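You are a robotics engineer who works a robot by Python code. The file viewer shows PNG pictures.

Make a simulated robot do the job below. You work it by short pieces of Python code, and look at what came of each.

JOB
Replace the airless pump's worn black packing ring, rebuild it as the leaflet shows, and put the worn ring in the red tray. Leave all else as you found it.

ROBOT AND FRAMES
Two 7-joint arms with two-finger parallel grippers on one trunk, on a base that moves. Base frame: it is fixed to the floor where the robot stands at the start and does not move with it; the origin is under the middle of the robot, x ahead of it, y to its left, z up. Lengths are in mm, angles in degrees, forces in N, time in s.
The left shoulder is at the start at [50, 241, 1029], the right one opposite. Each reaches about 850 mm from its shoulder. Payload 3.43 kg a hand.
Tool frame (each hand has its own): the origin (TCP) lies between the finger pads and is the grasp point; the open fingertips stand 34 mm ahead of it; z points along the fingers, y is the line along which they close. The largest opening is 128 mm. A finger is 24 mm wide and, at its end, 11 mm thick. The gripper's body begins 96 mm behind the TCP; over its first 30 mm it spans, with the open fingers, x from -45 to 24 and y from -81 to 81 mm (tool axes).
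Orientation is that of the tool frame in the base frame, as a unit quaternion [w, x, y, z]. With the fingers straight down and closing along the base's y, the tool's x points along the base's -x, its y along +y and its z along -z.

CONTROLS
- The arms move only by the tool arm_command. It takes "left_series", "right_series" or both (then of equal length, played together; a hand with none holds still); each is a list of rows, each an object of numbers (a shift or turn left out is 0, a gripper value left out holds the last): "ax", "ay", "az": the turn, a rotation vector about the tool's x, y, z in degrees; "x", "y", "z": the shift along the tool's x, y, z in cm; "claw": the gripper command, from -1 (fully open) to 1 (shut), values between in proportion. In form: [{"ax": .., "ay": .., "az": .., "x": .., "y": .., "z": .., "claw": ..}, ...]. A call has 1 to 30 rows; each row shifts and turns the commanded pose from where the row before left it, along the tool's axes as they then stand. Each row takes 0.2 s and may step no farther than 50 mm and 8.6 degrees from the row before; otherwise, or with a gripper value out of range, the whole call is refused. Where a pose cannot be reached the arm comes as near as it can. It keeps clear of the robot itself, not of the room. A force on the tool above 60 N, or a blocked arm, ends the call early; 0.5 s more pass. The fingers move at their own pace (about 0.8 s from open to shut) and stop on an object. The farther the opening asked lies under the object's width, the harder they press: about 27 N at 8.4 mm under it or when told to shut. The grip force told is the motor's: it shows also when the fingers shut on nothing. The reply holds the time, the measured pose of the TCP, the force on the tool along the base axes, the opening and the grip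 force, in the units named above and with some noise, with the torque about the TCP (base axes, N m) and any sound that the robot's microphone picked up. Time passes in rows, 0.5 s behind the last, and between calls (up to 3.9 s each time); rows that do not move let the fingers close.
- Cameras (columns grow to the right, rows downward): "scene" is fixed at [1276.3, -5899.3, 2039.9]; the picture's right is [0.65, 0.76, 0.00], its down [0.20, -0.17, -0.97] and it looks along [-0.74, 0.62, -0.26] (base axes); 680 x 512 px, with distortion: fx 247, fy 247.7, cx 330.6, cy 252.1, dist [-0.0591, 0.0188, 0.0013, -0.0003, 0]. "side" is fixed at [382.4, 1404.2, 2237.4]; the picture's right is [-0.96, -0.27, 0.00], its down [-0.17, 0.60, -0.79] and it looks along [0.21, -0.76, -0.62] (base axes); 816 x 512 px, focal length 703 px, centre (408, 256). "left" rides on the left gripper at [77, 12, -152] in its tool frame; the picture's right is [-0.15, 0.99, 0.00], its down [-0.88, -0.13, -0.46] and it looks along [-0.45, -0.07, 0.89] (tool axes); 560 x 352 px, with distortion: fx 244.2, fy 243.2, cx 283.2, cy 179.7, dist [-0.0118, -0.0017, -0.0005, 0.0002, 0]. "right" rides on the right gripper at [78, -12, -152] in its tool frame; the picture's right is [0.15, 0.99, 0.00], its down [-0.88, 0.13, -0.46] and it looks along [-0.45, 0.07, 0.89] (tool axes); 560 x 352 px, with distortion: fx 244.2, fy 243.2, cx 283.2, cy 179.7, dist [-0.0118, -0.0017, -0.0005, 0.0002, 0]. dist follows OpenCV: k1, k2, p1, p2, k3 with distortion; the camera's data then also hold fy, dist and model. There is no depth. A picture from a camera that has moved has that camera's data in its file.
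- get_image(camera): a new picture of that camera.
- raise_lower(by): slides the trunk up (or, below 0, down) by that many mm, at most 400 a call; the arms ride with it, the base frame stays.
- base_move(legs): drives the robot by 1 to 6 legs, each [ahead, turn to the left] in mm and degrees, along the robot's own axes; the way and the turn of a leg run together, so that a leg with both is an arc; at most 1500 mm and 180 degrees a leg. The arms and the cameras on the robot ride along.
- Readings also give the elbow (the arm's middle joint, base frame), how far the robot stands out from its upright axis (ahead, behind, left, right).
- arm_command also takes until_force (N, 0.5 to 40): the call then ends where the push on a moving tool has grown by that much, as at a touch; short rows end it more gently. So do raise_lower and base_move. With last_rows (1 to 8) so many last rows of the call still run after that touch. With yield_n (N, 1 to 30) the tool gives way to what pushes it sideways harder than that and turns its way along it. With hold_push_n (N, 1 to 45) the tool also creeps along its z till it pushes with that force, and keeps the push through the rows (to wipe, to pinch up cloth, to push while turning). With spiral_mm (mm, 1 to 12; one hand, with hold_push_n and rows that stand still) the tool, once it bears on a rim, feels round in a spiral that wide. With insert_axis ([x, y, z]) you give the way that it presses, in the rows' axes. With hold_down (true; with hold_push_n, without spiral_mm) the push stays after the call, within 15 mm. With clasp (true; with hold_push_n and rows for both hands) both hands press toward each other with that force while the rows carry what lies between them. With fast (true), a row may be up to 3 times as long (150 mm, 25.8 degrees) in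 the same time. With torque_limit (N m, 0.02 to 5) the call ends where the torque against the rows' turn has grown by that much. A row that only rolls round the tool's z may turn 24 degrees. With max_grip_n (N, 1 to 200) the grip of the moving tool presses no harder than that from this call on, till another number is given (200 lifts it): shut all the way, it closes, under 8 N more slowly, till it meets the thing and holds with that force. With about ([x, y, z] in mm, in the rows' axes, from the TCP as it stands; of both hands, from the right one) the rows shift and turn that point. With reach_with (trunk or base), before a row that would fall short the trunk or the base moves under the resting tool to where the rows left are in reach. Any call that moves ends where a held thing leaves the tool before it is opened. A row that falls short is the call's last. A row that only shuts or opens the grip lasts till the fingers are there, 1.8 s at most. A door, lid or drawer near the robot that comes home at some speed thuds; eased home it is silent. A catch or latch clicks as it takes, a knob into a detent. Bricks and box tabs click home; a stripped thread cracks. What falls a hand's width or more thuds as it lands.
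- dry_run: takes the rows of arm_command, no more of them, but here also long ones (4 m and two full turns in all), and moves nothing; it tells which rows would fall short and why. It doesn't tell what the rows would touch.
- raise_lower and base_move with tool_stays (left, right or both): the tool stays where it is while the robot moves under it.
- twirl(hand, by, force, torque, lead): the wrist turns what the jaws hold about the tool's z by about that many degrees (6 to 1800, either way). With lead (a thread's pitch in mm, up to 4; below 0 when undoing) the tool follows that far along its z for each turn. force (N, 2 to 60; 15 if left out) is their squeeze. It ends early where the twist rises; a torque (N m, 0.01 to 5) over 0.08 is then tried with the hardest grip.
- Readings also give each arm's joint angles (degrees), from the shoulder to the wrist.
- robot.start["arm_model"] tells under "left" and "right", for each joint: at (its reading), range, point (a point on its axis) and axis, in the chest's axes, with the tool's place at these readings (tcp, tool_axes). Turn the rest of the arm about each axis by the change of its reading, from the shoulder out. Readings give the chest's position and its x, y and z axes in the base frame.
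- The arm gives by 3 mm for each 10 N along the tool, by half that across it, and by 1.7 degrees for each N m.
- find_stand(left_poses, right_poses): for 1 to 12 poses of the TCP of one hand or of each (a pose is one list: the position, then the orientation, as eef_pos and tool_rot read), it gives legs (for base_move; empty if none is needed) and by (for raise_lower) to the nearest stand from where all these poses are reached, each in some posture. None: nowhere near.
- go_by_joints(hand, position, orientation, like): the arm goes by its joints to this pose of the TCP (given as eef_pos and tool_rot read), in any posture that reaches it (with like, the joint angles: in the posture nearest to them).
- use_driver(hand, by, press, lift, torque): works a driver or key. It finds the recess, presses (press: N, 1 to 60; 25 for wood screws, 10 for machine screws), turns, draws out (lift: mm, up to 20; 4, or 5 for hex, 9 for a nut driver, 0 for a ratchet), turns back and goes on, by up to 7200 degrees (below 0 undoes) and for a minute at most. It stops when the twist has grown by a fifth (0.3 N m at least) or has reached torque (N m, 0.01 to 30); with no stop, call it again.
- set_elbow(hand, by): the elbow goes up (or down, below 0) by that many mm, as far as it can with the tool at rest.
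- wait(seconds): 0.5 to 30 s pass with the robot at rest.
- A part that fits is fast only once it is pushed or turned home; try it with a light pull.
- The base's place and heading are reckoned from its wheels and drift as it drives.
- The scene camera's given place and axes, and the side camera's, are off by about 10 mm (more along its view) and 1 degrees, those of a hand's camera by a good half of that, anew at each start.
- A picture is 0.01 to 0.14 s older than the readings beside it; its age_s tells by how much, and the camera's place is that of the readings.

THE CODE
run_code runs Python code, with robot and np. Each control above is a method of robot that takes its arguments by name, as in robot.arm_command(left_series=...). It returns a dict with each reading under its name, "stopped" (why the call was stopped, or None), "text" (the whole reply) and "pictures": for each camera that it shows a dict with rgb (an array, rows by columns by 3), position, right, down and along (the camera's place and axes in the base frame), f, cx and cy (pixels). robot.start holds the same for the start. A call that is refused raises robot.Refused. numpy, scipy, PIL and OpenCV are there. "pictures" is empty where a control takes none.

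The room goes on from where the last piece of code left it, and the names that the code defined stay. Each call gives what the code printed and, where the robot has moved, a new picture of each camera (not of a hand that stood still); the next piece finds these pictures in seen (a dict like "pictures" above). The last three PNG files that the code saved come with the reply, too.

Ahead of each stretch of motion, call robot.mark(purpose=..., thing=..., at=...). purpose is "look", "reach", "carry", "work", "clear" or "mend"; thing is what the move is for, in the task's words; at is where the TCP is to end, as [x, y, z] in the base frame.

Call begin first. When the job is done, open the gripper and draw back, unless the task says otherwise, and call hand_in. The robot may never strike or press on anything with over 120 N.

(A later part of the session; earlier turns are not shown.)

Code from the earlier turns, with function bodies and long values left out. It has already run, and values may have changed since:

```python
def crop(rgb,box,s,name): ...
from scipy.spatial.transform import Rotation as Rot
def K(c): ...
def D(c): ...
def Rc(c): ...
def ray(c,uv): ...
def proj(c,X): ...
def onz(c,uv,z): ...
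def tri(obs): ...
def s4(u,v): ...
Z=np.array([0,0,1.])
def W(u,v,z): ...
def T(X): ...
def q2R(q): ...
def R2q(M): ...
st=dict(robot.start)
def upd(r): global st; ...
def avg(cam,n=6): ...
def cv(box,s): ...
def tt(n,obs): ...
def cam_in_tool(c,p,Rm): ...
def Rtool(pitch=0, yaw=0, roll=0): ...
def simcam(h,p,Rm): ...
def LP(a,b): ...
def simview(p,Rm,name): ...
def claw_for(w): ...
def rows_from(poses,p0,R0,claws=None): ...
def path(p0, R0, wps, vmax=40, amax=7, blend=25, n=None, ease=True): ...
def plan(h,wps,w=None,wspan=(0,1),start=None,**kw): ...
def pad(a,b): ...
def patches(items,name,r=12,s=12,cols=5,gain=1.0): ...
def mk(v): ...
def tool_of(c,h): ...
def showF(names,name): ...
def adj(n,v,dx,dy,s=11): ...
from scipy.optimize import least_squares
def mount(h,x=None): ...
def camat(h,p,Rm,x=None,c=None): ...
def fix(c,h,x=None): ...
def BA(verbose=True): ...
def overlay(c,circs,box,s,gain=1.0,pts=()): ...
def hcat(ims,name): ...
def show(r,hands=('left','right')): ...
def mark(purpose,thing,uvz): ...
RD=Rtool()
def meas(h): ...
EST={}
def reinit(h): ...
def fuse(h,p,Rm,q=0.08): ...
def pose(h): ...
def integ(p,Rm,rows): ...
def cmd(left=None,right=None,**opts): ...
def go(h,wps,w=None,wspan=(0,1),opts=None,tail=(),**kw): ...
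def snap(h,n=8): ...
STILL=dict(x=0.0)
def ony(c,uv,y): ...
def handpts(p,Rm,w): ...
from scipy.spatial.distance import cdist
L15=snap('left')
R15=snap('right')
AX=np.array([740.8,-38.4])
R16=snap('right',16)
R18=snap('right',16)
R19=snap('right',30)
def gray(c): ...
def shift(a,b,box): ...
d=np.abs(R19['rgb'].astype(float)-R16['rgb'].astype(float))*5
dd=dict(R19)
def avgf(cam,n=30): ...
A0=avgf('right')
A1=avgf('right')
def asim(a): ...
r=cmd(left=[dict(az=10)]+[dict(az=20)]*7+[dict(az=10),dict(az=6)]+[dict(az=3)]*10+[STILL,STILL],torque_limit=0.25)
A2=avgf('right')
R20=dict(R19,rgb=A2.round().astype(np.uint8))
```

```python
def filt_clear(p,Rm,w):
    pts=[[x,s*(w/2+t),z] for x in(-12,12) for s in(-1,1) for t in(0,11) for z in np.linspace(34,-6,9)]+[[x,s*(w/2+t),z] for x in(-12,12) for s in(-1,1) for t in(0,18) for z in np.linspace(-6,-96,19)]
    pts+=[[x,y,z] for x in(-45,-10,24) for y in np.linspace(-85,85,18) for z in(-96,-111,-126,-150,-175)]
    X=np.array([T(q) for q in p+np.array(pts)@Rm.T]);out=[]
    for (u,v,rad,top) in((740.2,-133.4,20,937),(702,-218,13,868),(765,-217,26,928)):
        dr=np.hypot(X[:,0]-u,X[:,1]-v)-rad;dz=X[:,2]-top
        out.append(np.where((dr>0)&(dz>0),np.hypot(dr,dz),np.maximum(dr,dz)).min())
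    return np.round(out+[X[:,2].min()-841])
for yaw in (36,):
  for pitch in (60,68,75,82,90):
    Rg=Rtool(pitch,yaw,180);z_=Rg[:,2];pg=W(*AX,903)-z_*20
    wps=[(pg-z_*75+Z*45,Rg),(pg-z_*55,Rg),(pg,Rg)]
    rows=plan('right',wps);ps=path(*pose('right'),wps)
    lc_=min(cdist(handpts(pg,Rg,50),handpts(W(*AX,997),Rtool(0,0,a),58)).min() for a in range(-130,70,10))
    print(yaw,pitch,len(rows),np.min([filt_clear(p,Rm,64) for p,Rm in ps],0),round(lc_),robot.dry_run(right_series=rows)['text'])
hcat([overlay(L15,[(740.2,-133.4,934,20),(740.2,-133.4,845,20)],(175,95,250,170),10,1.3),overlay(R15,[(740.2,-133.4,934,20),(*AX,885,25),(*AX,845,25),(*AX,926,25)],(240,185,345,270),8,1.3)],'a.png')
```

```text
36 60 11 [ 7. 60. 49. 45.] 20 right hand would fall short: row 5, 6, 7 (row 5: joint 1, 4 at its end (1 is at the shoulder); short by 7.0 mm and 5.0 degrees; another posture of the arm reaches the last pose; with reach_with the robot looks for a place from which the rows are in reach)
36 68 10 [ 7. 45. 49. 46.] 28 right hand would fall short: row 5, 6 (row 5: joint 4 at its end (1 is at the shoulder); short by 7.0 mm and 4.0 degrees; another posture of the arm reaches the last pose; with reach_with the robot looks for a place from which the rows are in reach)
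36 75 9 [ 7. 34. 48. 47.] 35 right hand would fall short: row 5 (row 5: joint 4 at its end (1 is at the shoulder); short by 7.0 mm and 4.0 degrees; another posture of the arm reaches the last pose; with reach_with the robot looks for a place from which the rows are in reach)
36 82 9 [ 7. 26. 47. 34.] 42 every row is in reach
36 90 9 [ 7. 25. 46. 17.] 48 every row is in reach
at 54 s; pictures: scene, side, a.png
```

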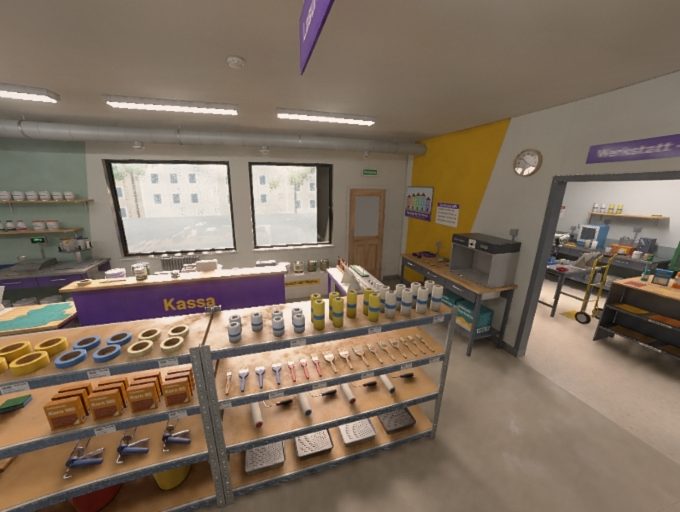

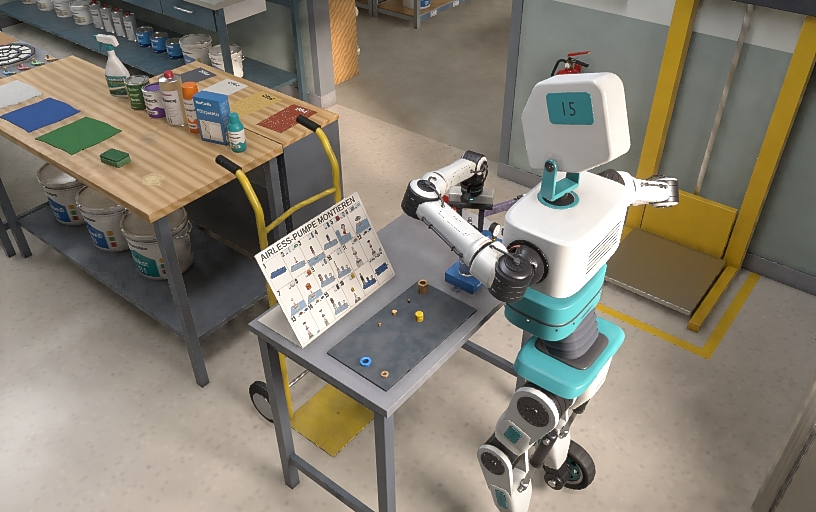

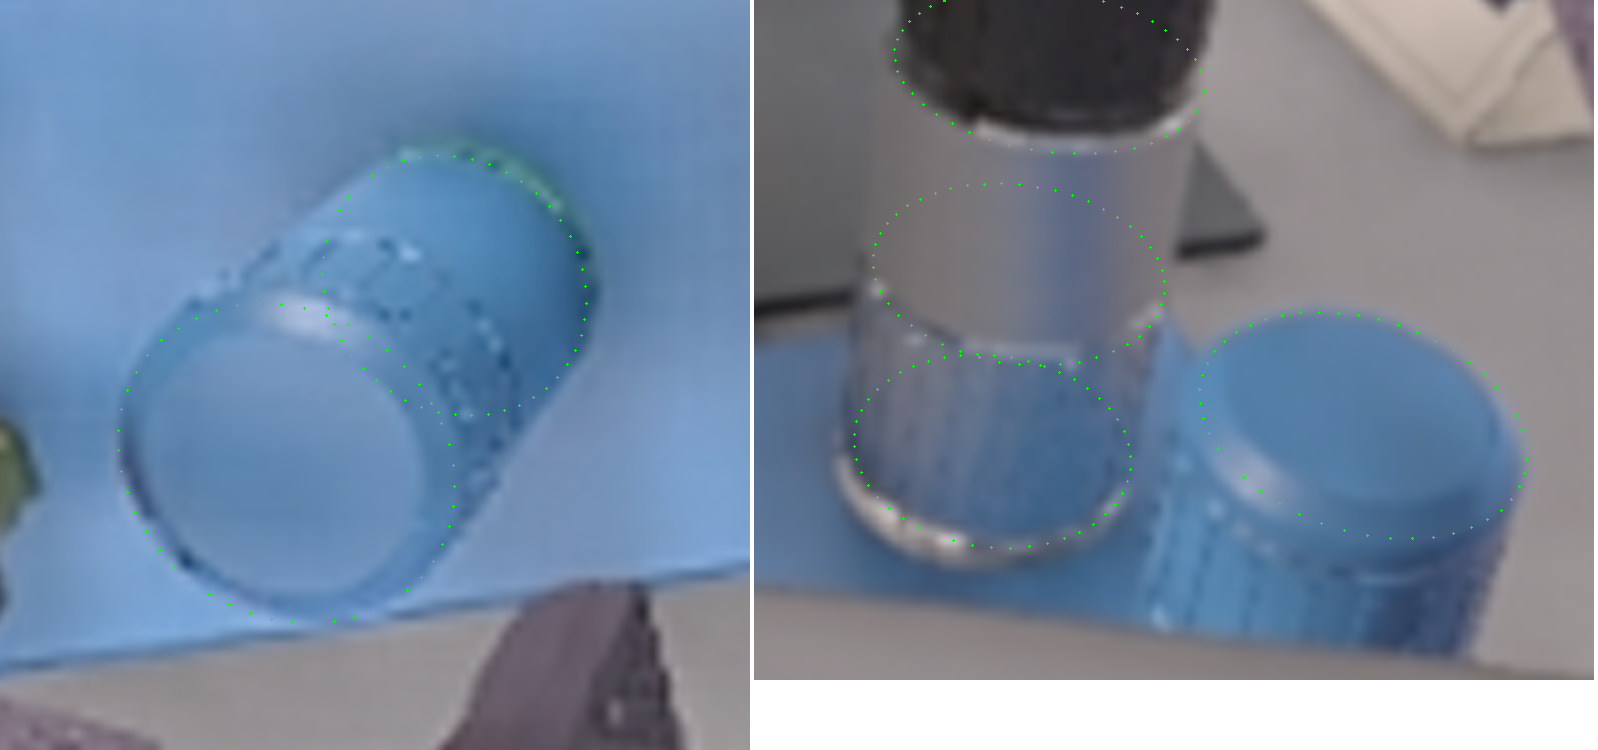

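```python
RH=Rtool(83,33,180);zh=RH[:,2];PH=W(*AX,905)-zh*18
wps=[(PH-zh*70+Z*50,RH),(PH-zh*52,RH)]
ps=path(*pose('right'),wps+[(PH,RH)],vmax=30,amax=6)
print(np.array([filt_clear(p,Rm,66) for p,Rm in ps]).T)
print([int(cdist(handpts(p,Rm,66),handpts(*pose('left'),49)).min()) for p,Rm in ps])
rows=plan('right',wps,w=66,vmax=30,amax=6)
d=robot.dry_run(right_series=plan('right',wps+[(PH,RH)],w=66,vmax=30,amax=6))['text'];print(d)
if d.startswith('every'):
    mark('reach','pump cylinder, to hold it while the nut is undone',T(PH))
    r=cmd(right=rows);print(T(r['right_elbow']))
    R21=snap('right');L21=snap('left')
    cs=[(*AX,927,26),(*AX,887,26),(740.2,-133.4,934,20)]
    hcat([overlay(R21,cs,(190,60,430,260),5,1.3)],'a.png')
```

```text
[[ 51.  44.  37.  30.  23.  19.  15.  15.   9.   8.   8.]
 [ 90.  86.  82.  79.  79.  83.  75.  55.  39.  32.  33.]
 [ 47.  51.  60.  72.  79.  86.  87.  86.  80.  66.  60.]
 [115. 111. 106. 102.  98.  92.  77.  53.  39.  35.  33.]]
[42, 37, 32, 26, 20, 20, 19, 34, 44, 44, 45]
every row is in reach
t 56.3 stopped: None
right T [682.6 -75.6 913.6] rv [-101.2   30.   114.3] F [-1.   0.8  0.7] tq(x100) [-1.8 -0.8  1. ] w 66.4 gf 0.1 J [-45.5, 33.2, -9.8, 132.2, -39.5, 5.5, -125.9]
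   right joints allow a turn about the tool's z of : [360.0, -80.0]
[ 228.6 -336.3 1014.4]
at 56 s; pictures: scene, right, side, a.png
```

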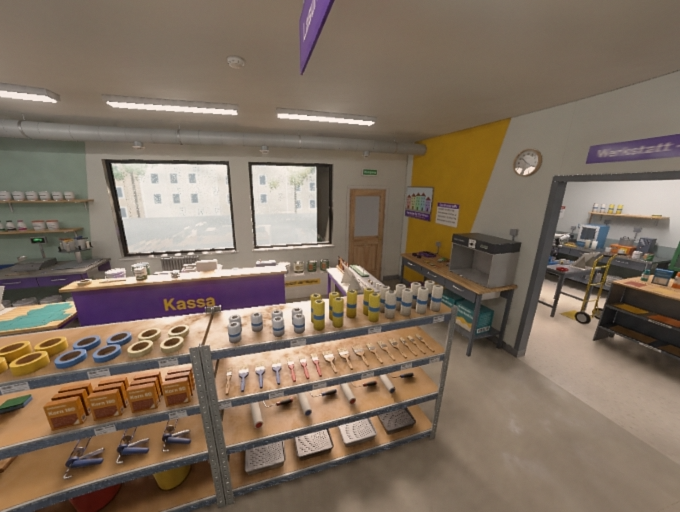

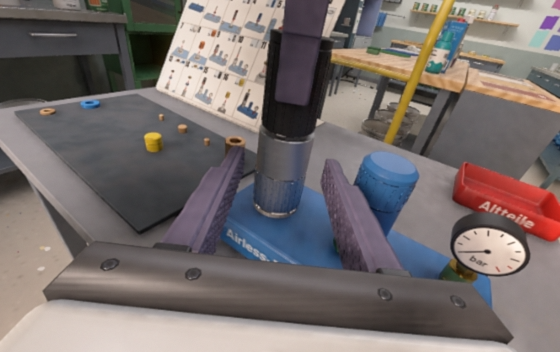

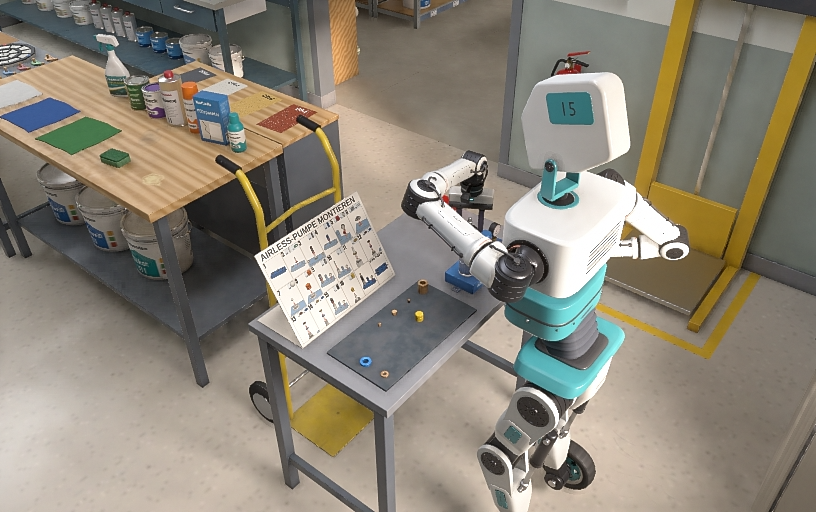

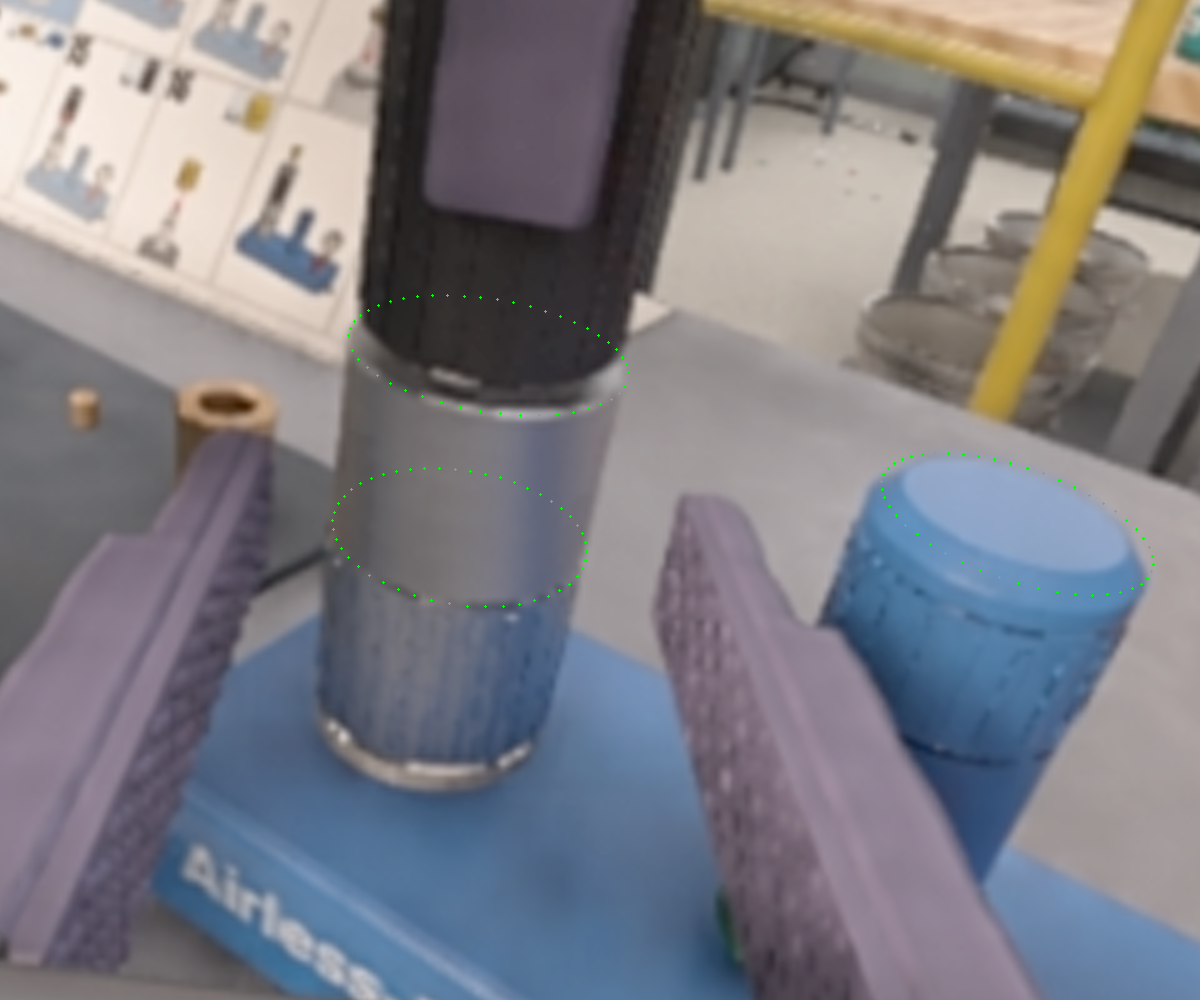

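```python
r=go('right',[(PH,RH)],vmax=20,tail=[dict(claw=1.0),STILL,STILL,STILL])
B0=avgf('right',16)
mark('work','black packing nut',(*AX,998))
r=cmd(left=[dict(az=-2)]*4+[dict(az=-4)]*3+[STILL,STILL],torque_limit=1.0)
print('right',r['right_wrist_force'],r['right_ft_torque'])
B1=avgf('right',16)
hcat([overlay(asim(a),[],(235,90,335,240),5,1.3) for a in (B0,B1,128+6*(B1-B0))],'a.png')
```

```text
t 59.0 stopped: None
right T [725.3 -48.5 907. ] rv [-100.9   29.9  114.2] F [-1.3  3.7  1. ] tq(x100) [ -1.2 -12.5 -12. ] w 51.6 gf 26.3 J [-30.4, 36.0, -21.3, 128.0, -39.1, -3.9, -123.8]
   left_mean force : [-0.24, -0.44, -0.03]
   right_mean force : [-0.07, 3.66, 0.08]
   right joints allow a turn about the tool's z of : [360.0, -100.0]
t 60.9 stopped: None
left T [739.9 -37.9 997.2] rv [ 0.  -0.  40.1] F [ 0.  -0.9  0.9] tq(x100) [  2.   3. -15.] w 48.9 gf 26.8 J [104.2, -6.4, -101.4, 82.2, -74.0, 79.5, -134.0]
   left_mean force : [-0.59, -0.71, 0.11]
   right_mean force : [0.15, 3.35, -0.15]
   left joints allow a turn about the tool's z of : [40.0, -210.0]
right [-1.0, 2.4, 0.4] [0.03, 0.19, 0.2]
at 61 s; pictures: scene, right, left, side, a.png
```

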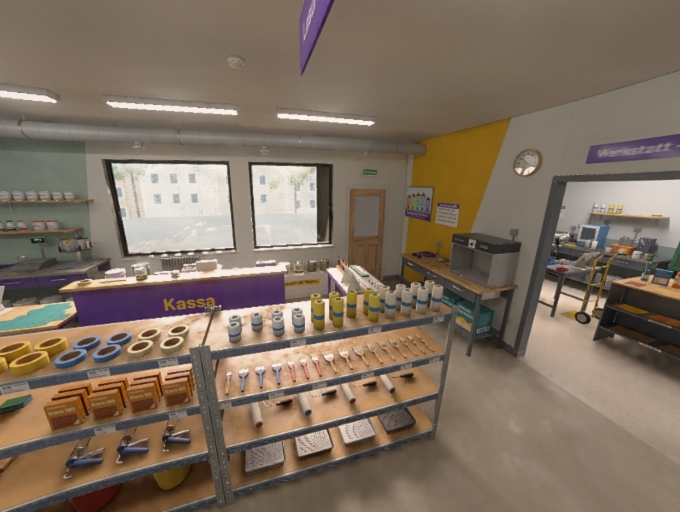

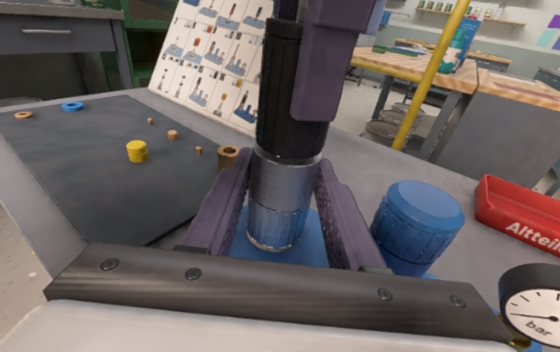

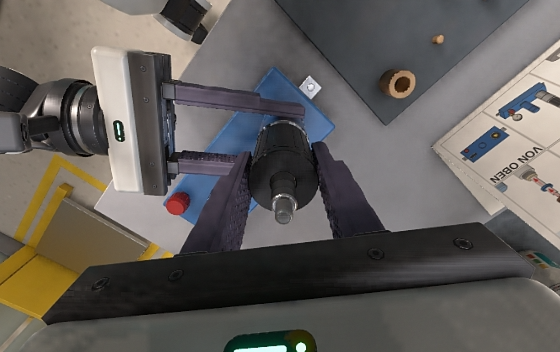

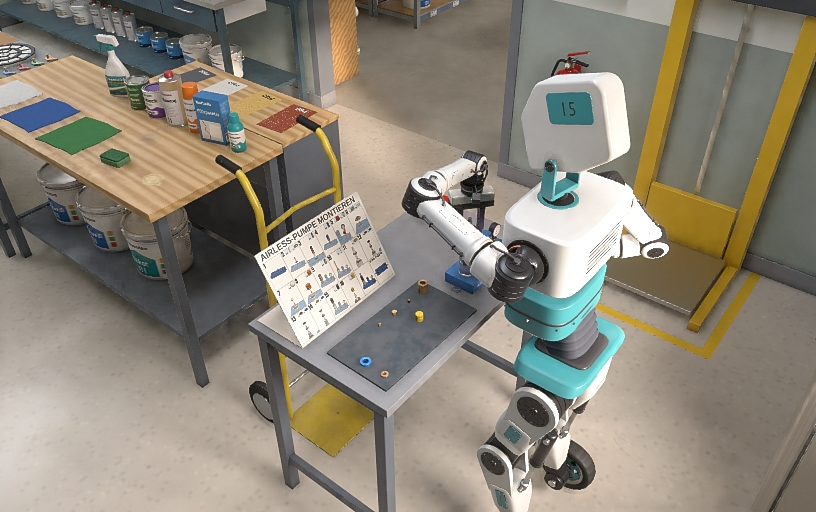

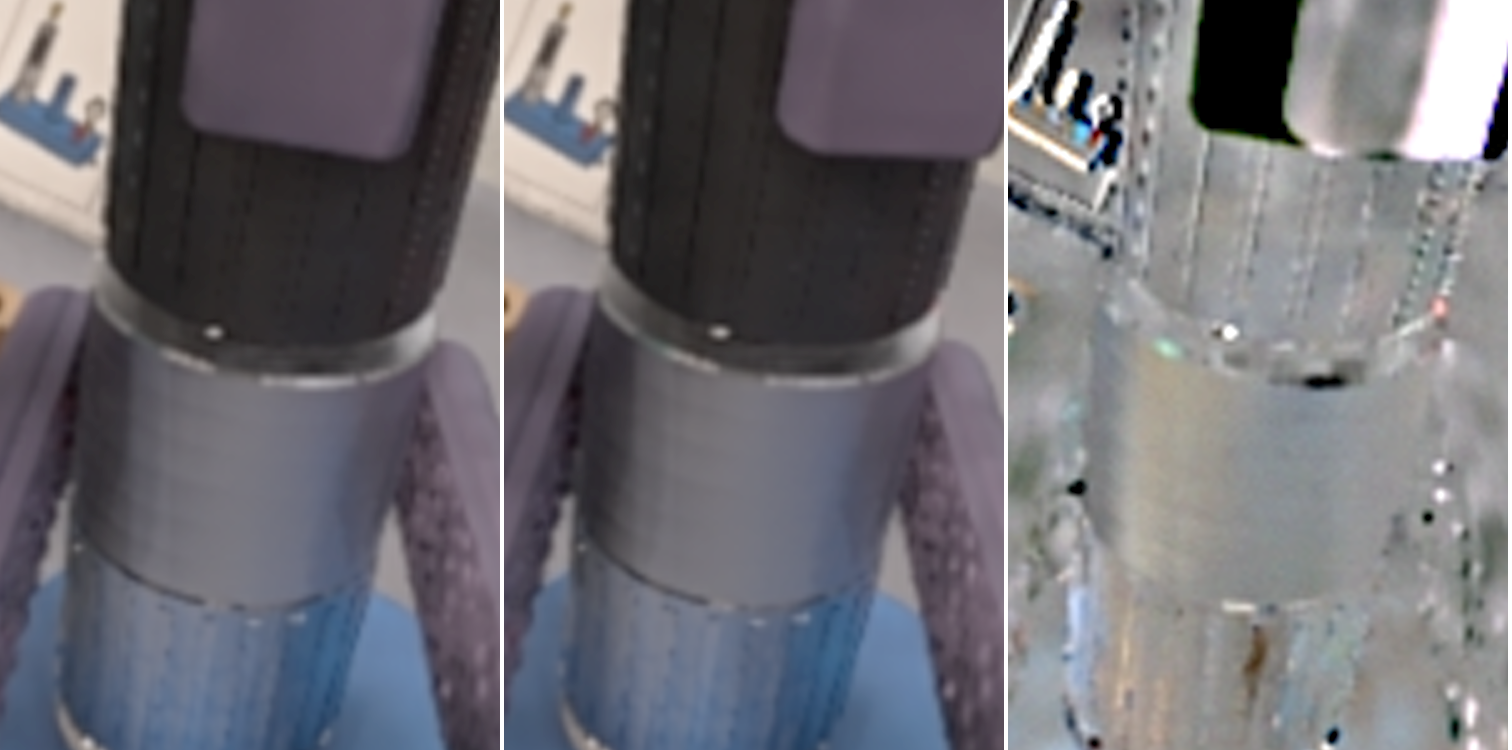

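```python
mark('work','black packing nut',(*AX,1002))
r=robot.twirl(hand='left',by=-720,force=25,torque=0.6,lead=-1.5);upd(r);reinit('left');print(r['text']);show(r)
R22=snap('right');L22=snap('left')
hcat([overlay(asim(B1),[],(235,90,335,240),5,1.3),overlay(R22,[],(235,90,335,240),5,1.3)],'a.png')
```

```text
t: 110.1
left_eef_pos: [665.5, -324.5, 1001.7]
left_tool_rot: [0.002, 0.854, -0.52, 0.002]
left_wrist_force: [-0.5, 0.2, 0.9]
left_mean force: [-0.04, 0.0, 0.28]
left_ft_torque: [0.01, 0.0, 0.0]
left_grip_width: 73.8
left_grasp_force: 0.0
left_joint angles: [103.9, -6.1, -100.1, 82.4, -74.9, 80.5, 46.6]
left_elbow: [744.9, -35.9, 1281.3]
right_eef_pos: [649.2, -326.1, 906.9]
right_tool_rot: [-0.06, 0.747, 0.068, 0.658]
right_wrist_force: [1.2, 0.6, 0.1]
right_mean force: [-0.09, 0.03, 0.11]
right_ft_torque: [0.0, -0.19, -0.04]
right_grip_width: 51.6
right_grasp_force: 27.3
right_joint angles: [-30.3, 36.3, -21.3, 127.9, -38.9, -3.6, -123.6]
right_elbow: [129.0, -436.0, 979.0]
trunk travel left (down, up): [-382.0, 19.0]
robot x, y, heading: [352.0, -73.8, -23.0]
stands out: [463.0, 280.0, 297.0, 489.0]
chest position: [351.1, -71.9, 1210.7]
chest axes: [[0.9192, -0.3939, 0.0], [0.3939, 0.9192, 0.0], [0.0, 0.0, 1.0]]
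fingers rolled: -720.0
strokes: 5
t 110.1 stopped: None
left T [ 739.8  -39.4 1001.5] rv [   0.4    0.2 -140.3] F [-0.5 -0.   0.9] tq(x100) [0.9 0.4 0. ] w 73.8 gf 0.0 J [103.9, -6.1, -100.1, 82.4, -74.9, 80.5, 46.6]
right T [725.3 -48.5 907. ] rv [-100.9   29.9  114.2] F [0.9 1.  0.1] tq(x100) [  7.4 -17.5  -4. ] w 51.6 gf 27.3 J [-30.3, 36.3, -21.3, 127.9, -38.9, -3.6, -123.6]
   left_mean force : [-0.04, 0.0, 0.28]
   right_mean force : [-0.09, 0.03, 0.11]
   fingers rolled : -720.0
   strokes : 5
at 110 s; pictures: scene, left, side, a.png
```

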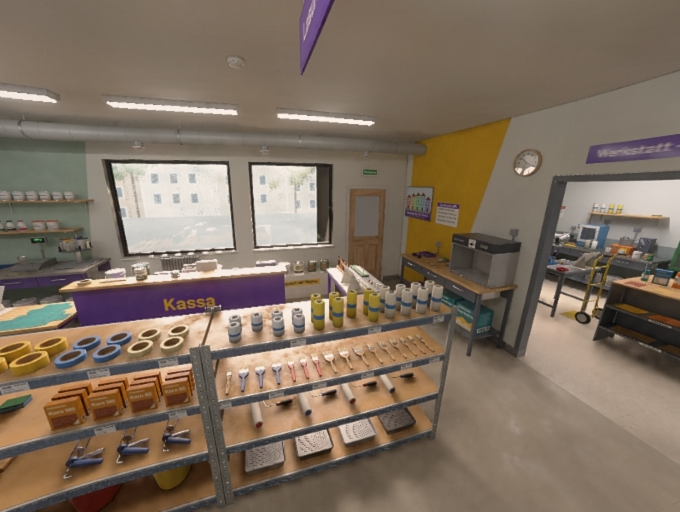

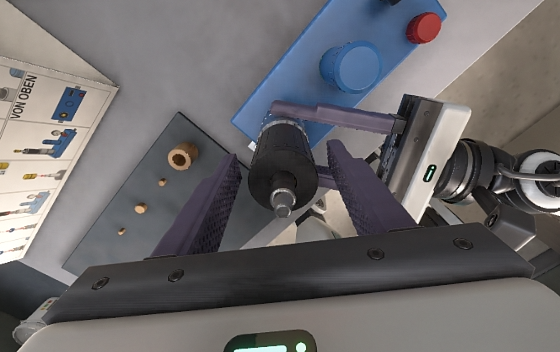

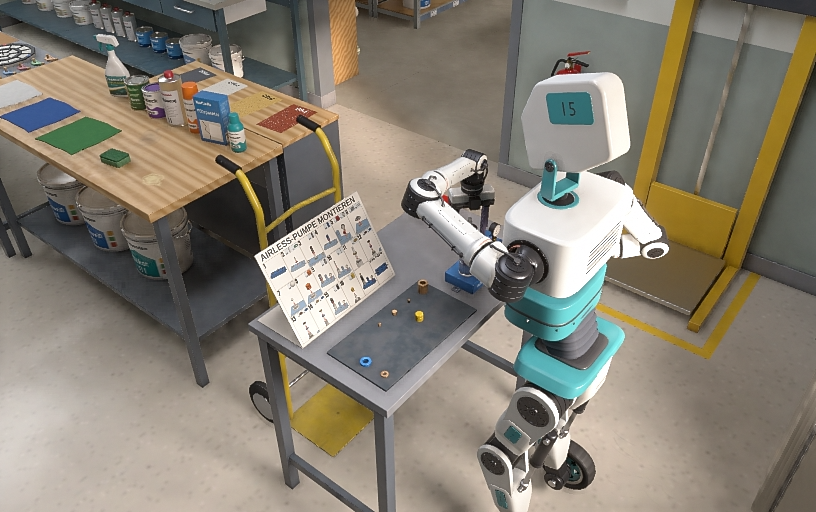

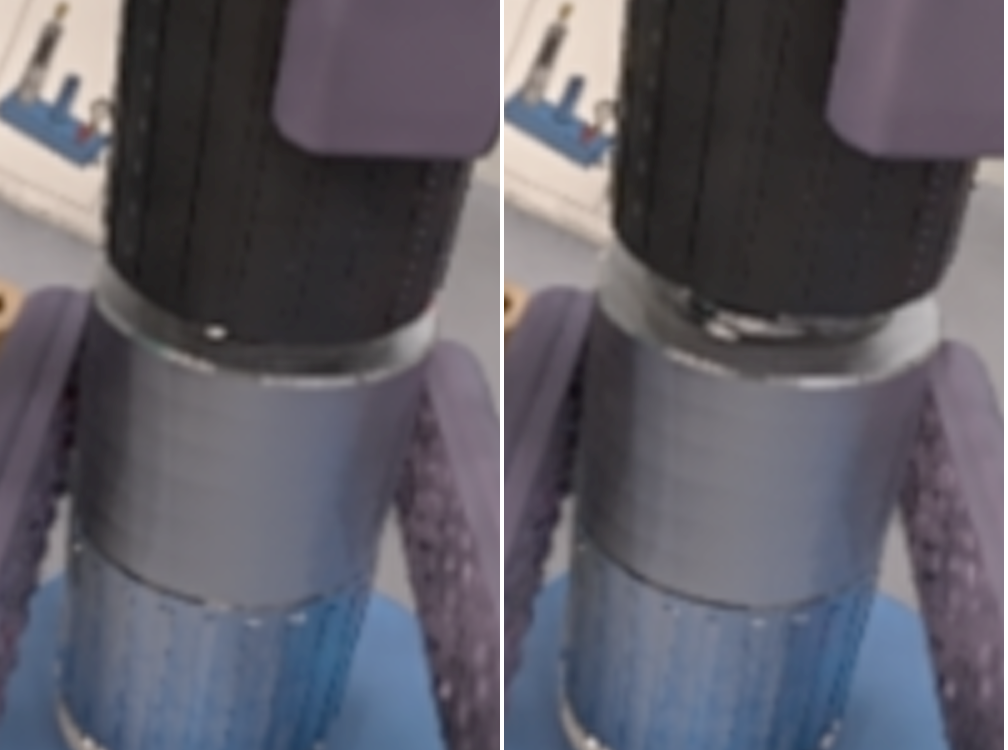

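```python
def roll_of(h='left'):
    return Rot.from_matrix(RD.T@pose(h)[1]).as_rotvec(degrees=True)[2]
def roll_rows(total,dz=0.0,step=22.5):
    n=int(np.ceil(abs(total)/step+1.1));w=np.ones(n);w[0]=w[-1]=0.45;w/=w.sum()
    return [dict(az=float(total*x),z=float(dz*x/10)) for x in w]
def wind_to(a,target_p):
    # pure roll to angle a, with the small position/tilt correction in one plain row at the end
    a0=roll_of();rows=roll_rows(a-a0-np.sign(a-a0)*6)
    p,Rm=integ(*pose('left'),rows);rows+=rows_from([(target_p,Rtool(0,0,a))],p,Rm);return rows
AXL=np.array([740.4,-38.3])
turned=740
def undo_stroke(a_from=65,a_to=-140):
    global turned
    z=T(pose('left')[0])[2]
    rows=wind_to(a_from,W(*AXL,z));rows[0]['claw']=claw_for(60)
    if st['left_grip_width']<55: rows=[dict(claw=claw_for(60))]+rows
    rows+=[dict(claw=1.0)]+roll_rows(a_to-a_from,dz=-2*(a_from-a_to)/360)
    r=cmd(left=rows);turned+=a_from-a_to
    z1=T(pose('left')[0])[2]
    r=cmd(left=[dict(z=-0.15)]*4,until_force=6)
    print('turned',turned,'pull rise',T(pose('left')[0])[2]-z1,'right tq',r['right_ft_torque'])
    return r['stopped'] is None
mark('work','black packing nut',(*AX,1004))
free=undo_stroke()
R23=snap('right')
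if not free: free=undo_stroke()
R24=snap('right')
hcat([overlay(c,[],(235,90,335,190),5,1.5) for c in (R22,R23,R24)],'a.png')
```

```text
t 115.9 stopped: None
left T [ 740.5  -38.7 1002.4] rv [  -0.     0.1 -139.9] F [-1.  -2.7  0.6] tq(x100) [ 7.1 -1.3 -6. ] w 48.5 gf 27.0 J [104.0, -6.2, -100.1, 81.9, -74.3, 80.6, 45.8]
   left joints allow a turn about the tool's z of : [220.0, -130.0]
t 117.1 stopped: stopped in row 4 (left hand): the force on the tool changed by as much as was asked; the commanded pose now lies on the row's line, as far along as the tool got
left T [ 740.6  -39.  1002.2] rv [  -0.1    0.1 -139.9] F [-0.2 -3.2 -1. ] tq(x100) [ 4.7 -3.4  0. ] w 48.5 gf 27.2 J [104.0, -6.1, -100.1, 82.0, -74.3, 80.6, 45.8]
   left joints allow a turn about the tool's z of : [220.0, -130.0]
   stopped in row 4 (left hand) : the force on the tool changed by as much as was asked; the commanded pose now lies on the row's line, as far along as the tool got
turned 945 pull rise -0.22659308307390802 right tq [0.04, -0.22, 0.02]
t 123.5 stopped: None
left T [ 741.   -38.2 1003.5] rv [   0.1    0.3 -140.2] F [ 0.6 -3.8  0.4] tq(x100) [-22.6  -3.    0. ] w 47.9 gf 26.2 J [103.8, -5.6, -99.8, 82.5, -74.7, 80.5, 46.3]
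   left joints allow a turn about the tool's z of : [220.0, -130.0]
t 124.8 stopped: None
left T [ 741.1  -37.6 1009.5] rv [   0.1    0.2 -140.2] F [-0.4 -0.3 -1.5] tq(x100) [ 1.5  1.7 -2. ] w 47.9 gf 26.5 J [104.4, -5.8, -99.4, 82.0, -74.2, 81.6, 46.1]
   left joints allow a turn about the tool's z of : [220.0, -130.0]
turned 1150 pull rise 5.972156954436059 right tq [-0.06, -0.18, -0.06]
at 125 s; pictures: scene, left, side, a.png
```

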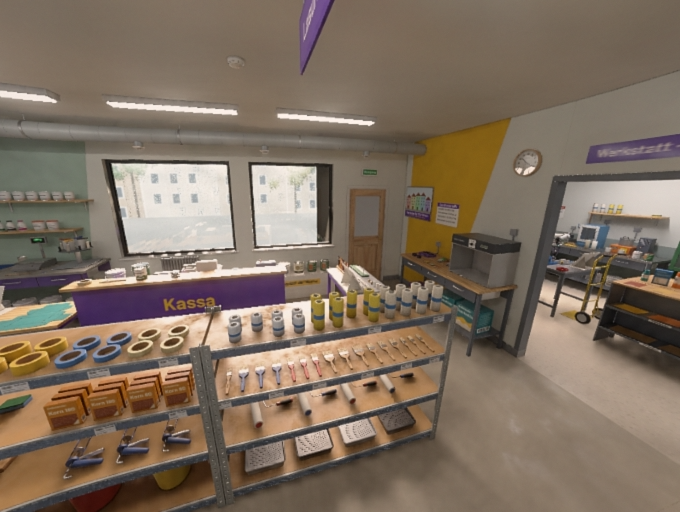

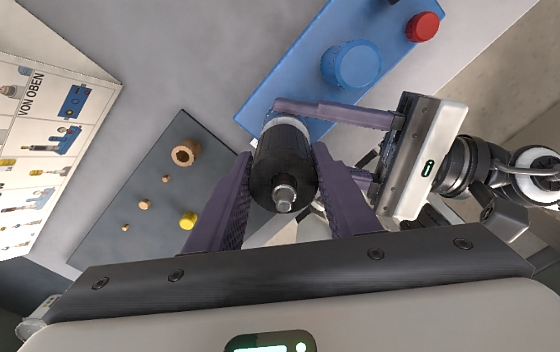

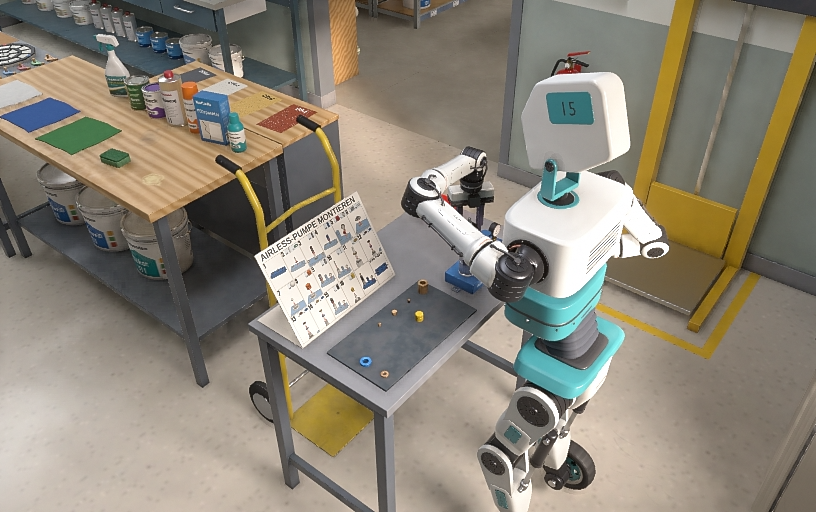

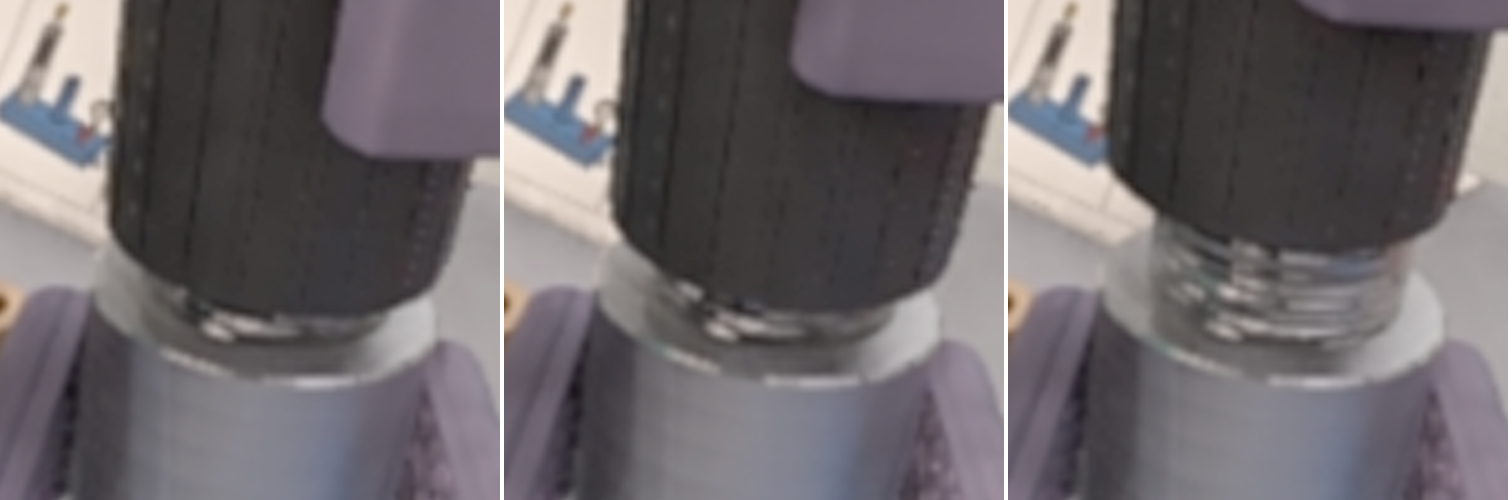

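```python
NUTFREE=pose('left')
p,Rm=pose('left')
mark('carry','black packing nut off the rod',(*AX,1128))
r=go('left',[(W(740.8,-38.1,1030),Rm),(W(740.8,-38.1,1128),Rm)],vmax=14,tail=[STILL,STILL])
R25=snap('right',16);L25=snap('left')
hcat([overlay(R24,[(*AX,z,24.5) for z in(936,940,944)],(235,70,335,190),6,1.5),overlay(R25,[],(235,0,345,190),6,1.4)],'a.png')
```

```text
t 127.3 stopped: None
left T [ 740.   -37.6 1128.3] rv [   0.     0.1 -140.3] F [-0.   0.3 -0.6] tq(x100) [ 0.4 -0.9  0. ] w 47.9 gf 27.0 J [114.3, -6.2, -90.1, 75.0, -65.9, 93.5, 42.5]
   left_mean force : [-0.05, 0.24, -1.13]
   right_mean force : [0.53, 0.52, 0.35]
   left joints allow a turn about the tool's z of : [210.0, -140.0]
at 127 s; pictures: scene, left, side, a.png
```

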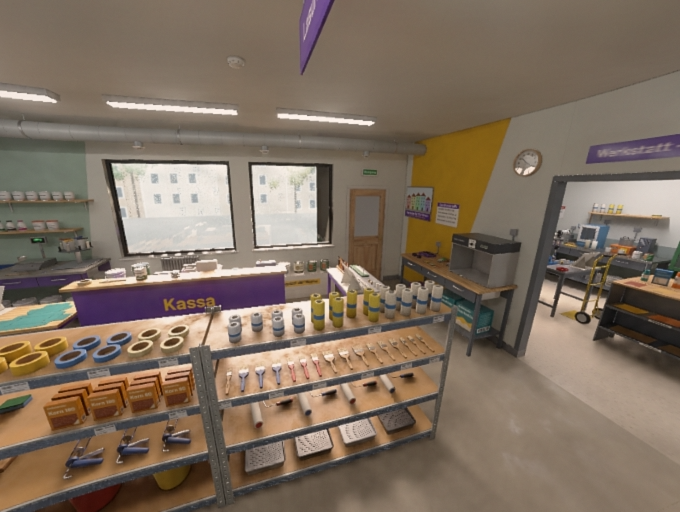

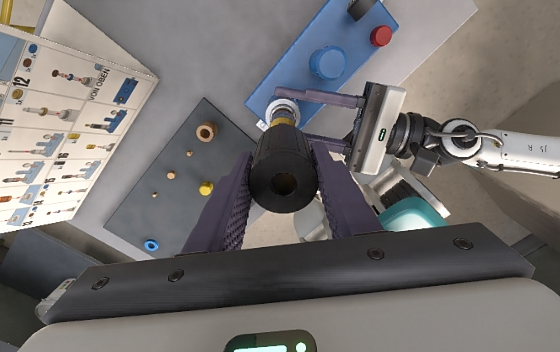

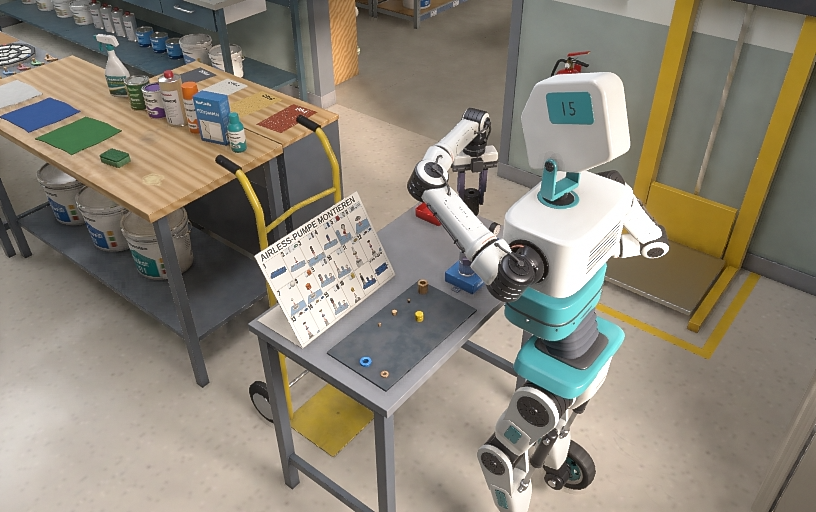

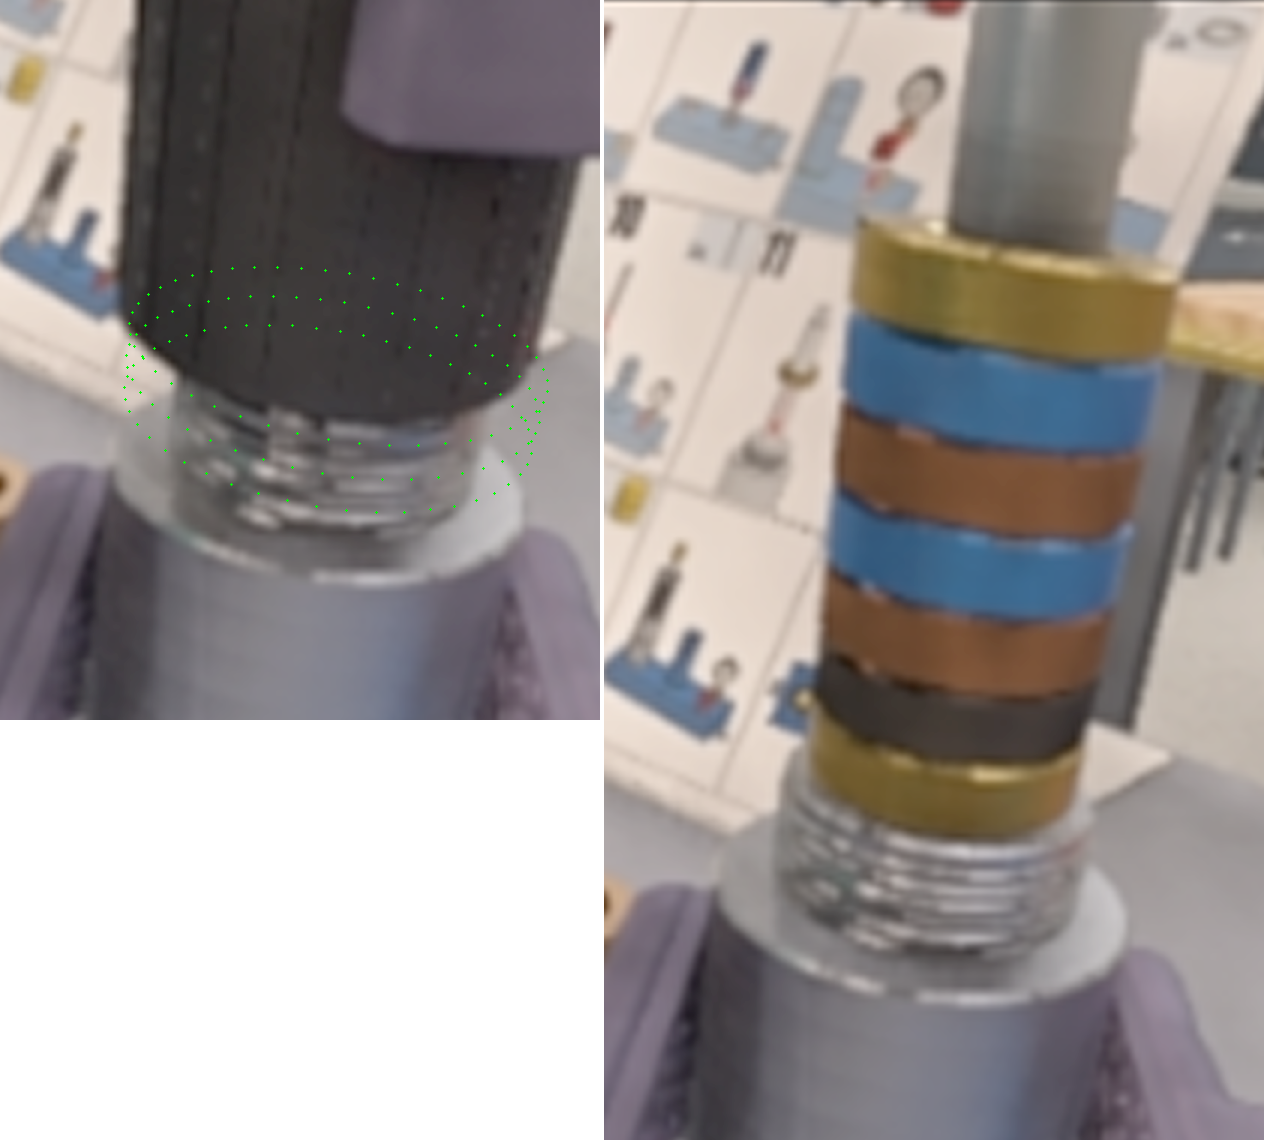

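```python
NUTXY=np.array([725.,135.]);RN=Rtool(0,0,-65)
mark('carry','black packing nut to the mat',(*NUTXY,871))
wps=[(W(735,60,1125),Rtool(0,0,-115)),(W(*NUTXY,1030),Rtool(0,0,-85)),(W(*NUTXY,882),RN)]
rows=plan('left',wps,vmax=38,amax=7.5)
d=robot.dry_run(left_series=rows)['text'];print(len(rows),d)
if d.startswith('every'):
    r=cmd(left=rows)
    L26=snap('left')
    r=cmd(left=[dict(z=0.4),dict(z=0.25)]+[dict(z=0.16)]*9,until_force=3.5)
    L27=snap('left');R27=snap('right',16)
zs=[941,949,957,965,973,981,989,997]
hcat([overlay(R27,[(*AX,z,16) for z in zs]+[(*AX,929,25.5,'red')],(245,15,345,175),7,1.3)],'a.png')
```

```text
13 every row is in reach
t 130.3 stopped: None
left T [725.  136.4 881.8] rv [ -0.   -0.3 -64.9] F [ 0.   0.8 -1.9] tq(x100) [0. 0. 1.] w 47.9 gf 26.6 J [86.3, 25.5, -103.8, 111.2, -99.2, 77.2, -27.6]
   left joints allow a turn about the tool's z of : [140.0, -200.0]
t 131.9 stopped: stopped in row 6 (left hand): the force on the tool changed by as much as was asked; the commanded pose now lies on the row's line, as far along as the tool got
left T [725.8 136.6 873.3] rv [ -0.1  -0.4 -65. ] F [ 0.  -0.1  0.4] tq(x100) [-1.7  1.5  2. ] w 47.9 gf 26.8 J [85.4, 25.3, -104.4, 110.5, -100.1, 76.5, -27.8]
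   left joints allow a turn about the tool's z of : [140.0, -200.0]
   stopped in row 6 (left hand) : the force on the tool changed by as much as was asked; the commanded pose now lies on the row's line, as far along as the tool got
at 132 s; pictures: scene, left, side, a.png
```

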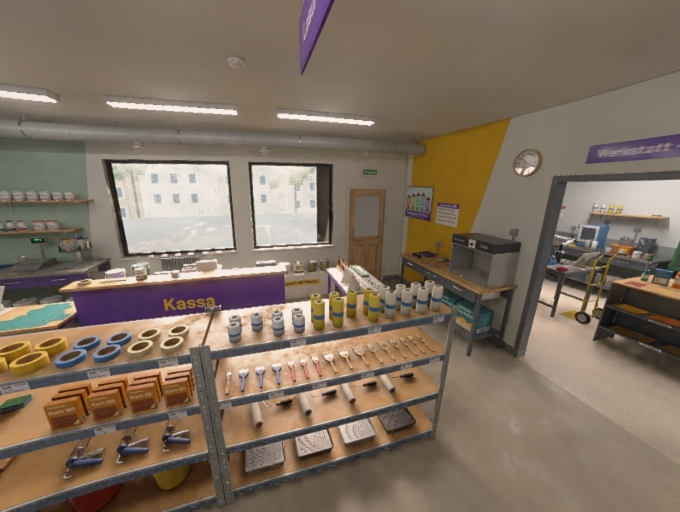

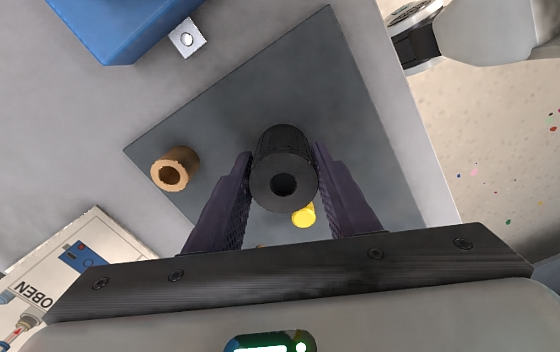

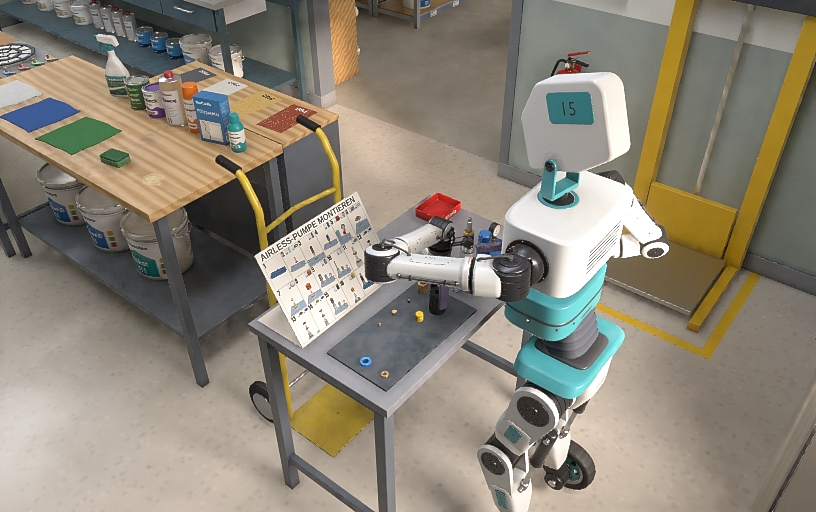

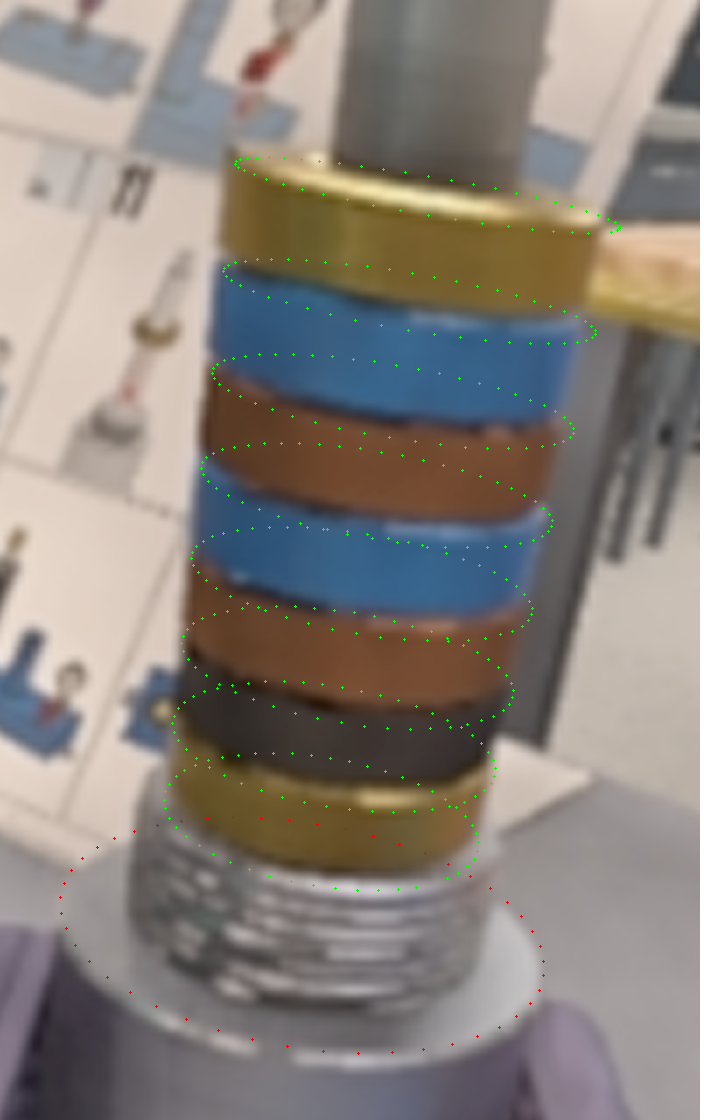

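```python
EST['left'][0]=W(725.4,136.5,873.3);NUTP=pose('left')
mark('clear','black packing nut',(*NUTXY,935))
r=cmd(left=[dict(claw=claw_for(66))])
p,Rm=pose('left')
mark('reach','five packing rings above the worn one',(*AX,996))
wps=[(p+Z*65,Rm),(W(730,105,1040),Rtool(0,0,-42)),(W(738,30,1100),Rtool(0,0,-15)),(W(*AX,1100),RD),(W(*AX,1003),RD)]
r=go('left',wps,w=48,wspan=(0.4,1),vmax=38,blend=18)
R28=snap('right',12);L28=snap('left')
def fingerpts(h='left'):
    p,Rm=pose(h);w=st[h+'_grip_width']
    return [p+Rm@np.array([x,s*(w/2+0.8),34]) for x in(-11.5,0,11.5) for s in(-1,1)]
zs=[943,951,959,967,975,983,991,999]
hcat([overlay(R28,[(*AX,z,16) for z in zs],(225,15,365,175),6,1.3,pts=fingerpts()),overlay(L28,[(*AX,z,16) for z in(999,959)]+[(*AX,1033,8),(*AX,1044,5)],(235,110,335,240),7,1.6)],'a.png')
```

```text
t 132.8 stopped: None
left T [725.6 136.6 873.3] rv [ -0.1  -0.4 -65. ] F [-0.2  0.3  0.6] tq(x100) [ 0.2 -3.2 -2. ] w 66.1 gf 0.1 J [85.4, 25.3, -104.3, 110.5, -100.1, 76.5, -27.8]
   left_mean force : [0.19, 0.4, 0.14]
   right_mean force : [0.15, 0.01, 0.27]
   left joints allow a turn about the tool's z of : [140.0, -200.0]
t 136.4 stopped: None
left T [ 741.7  -38.5 1003.3] rv [-0.1  0.1 -0.2] F [ 0.   0.2 -0.2] tq(x100) [-2.6  1.1 -3. ] w 47.8 gf 0.0 J [95.6, -5.5, -91.1, 81.6, -84.2, 89.3, -92.5]
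   left joints allow a turn about the tool's z of : [80.0, -270.0]
at 136 s; pictures: scene, left, side, a.png
```

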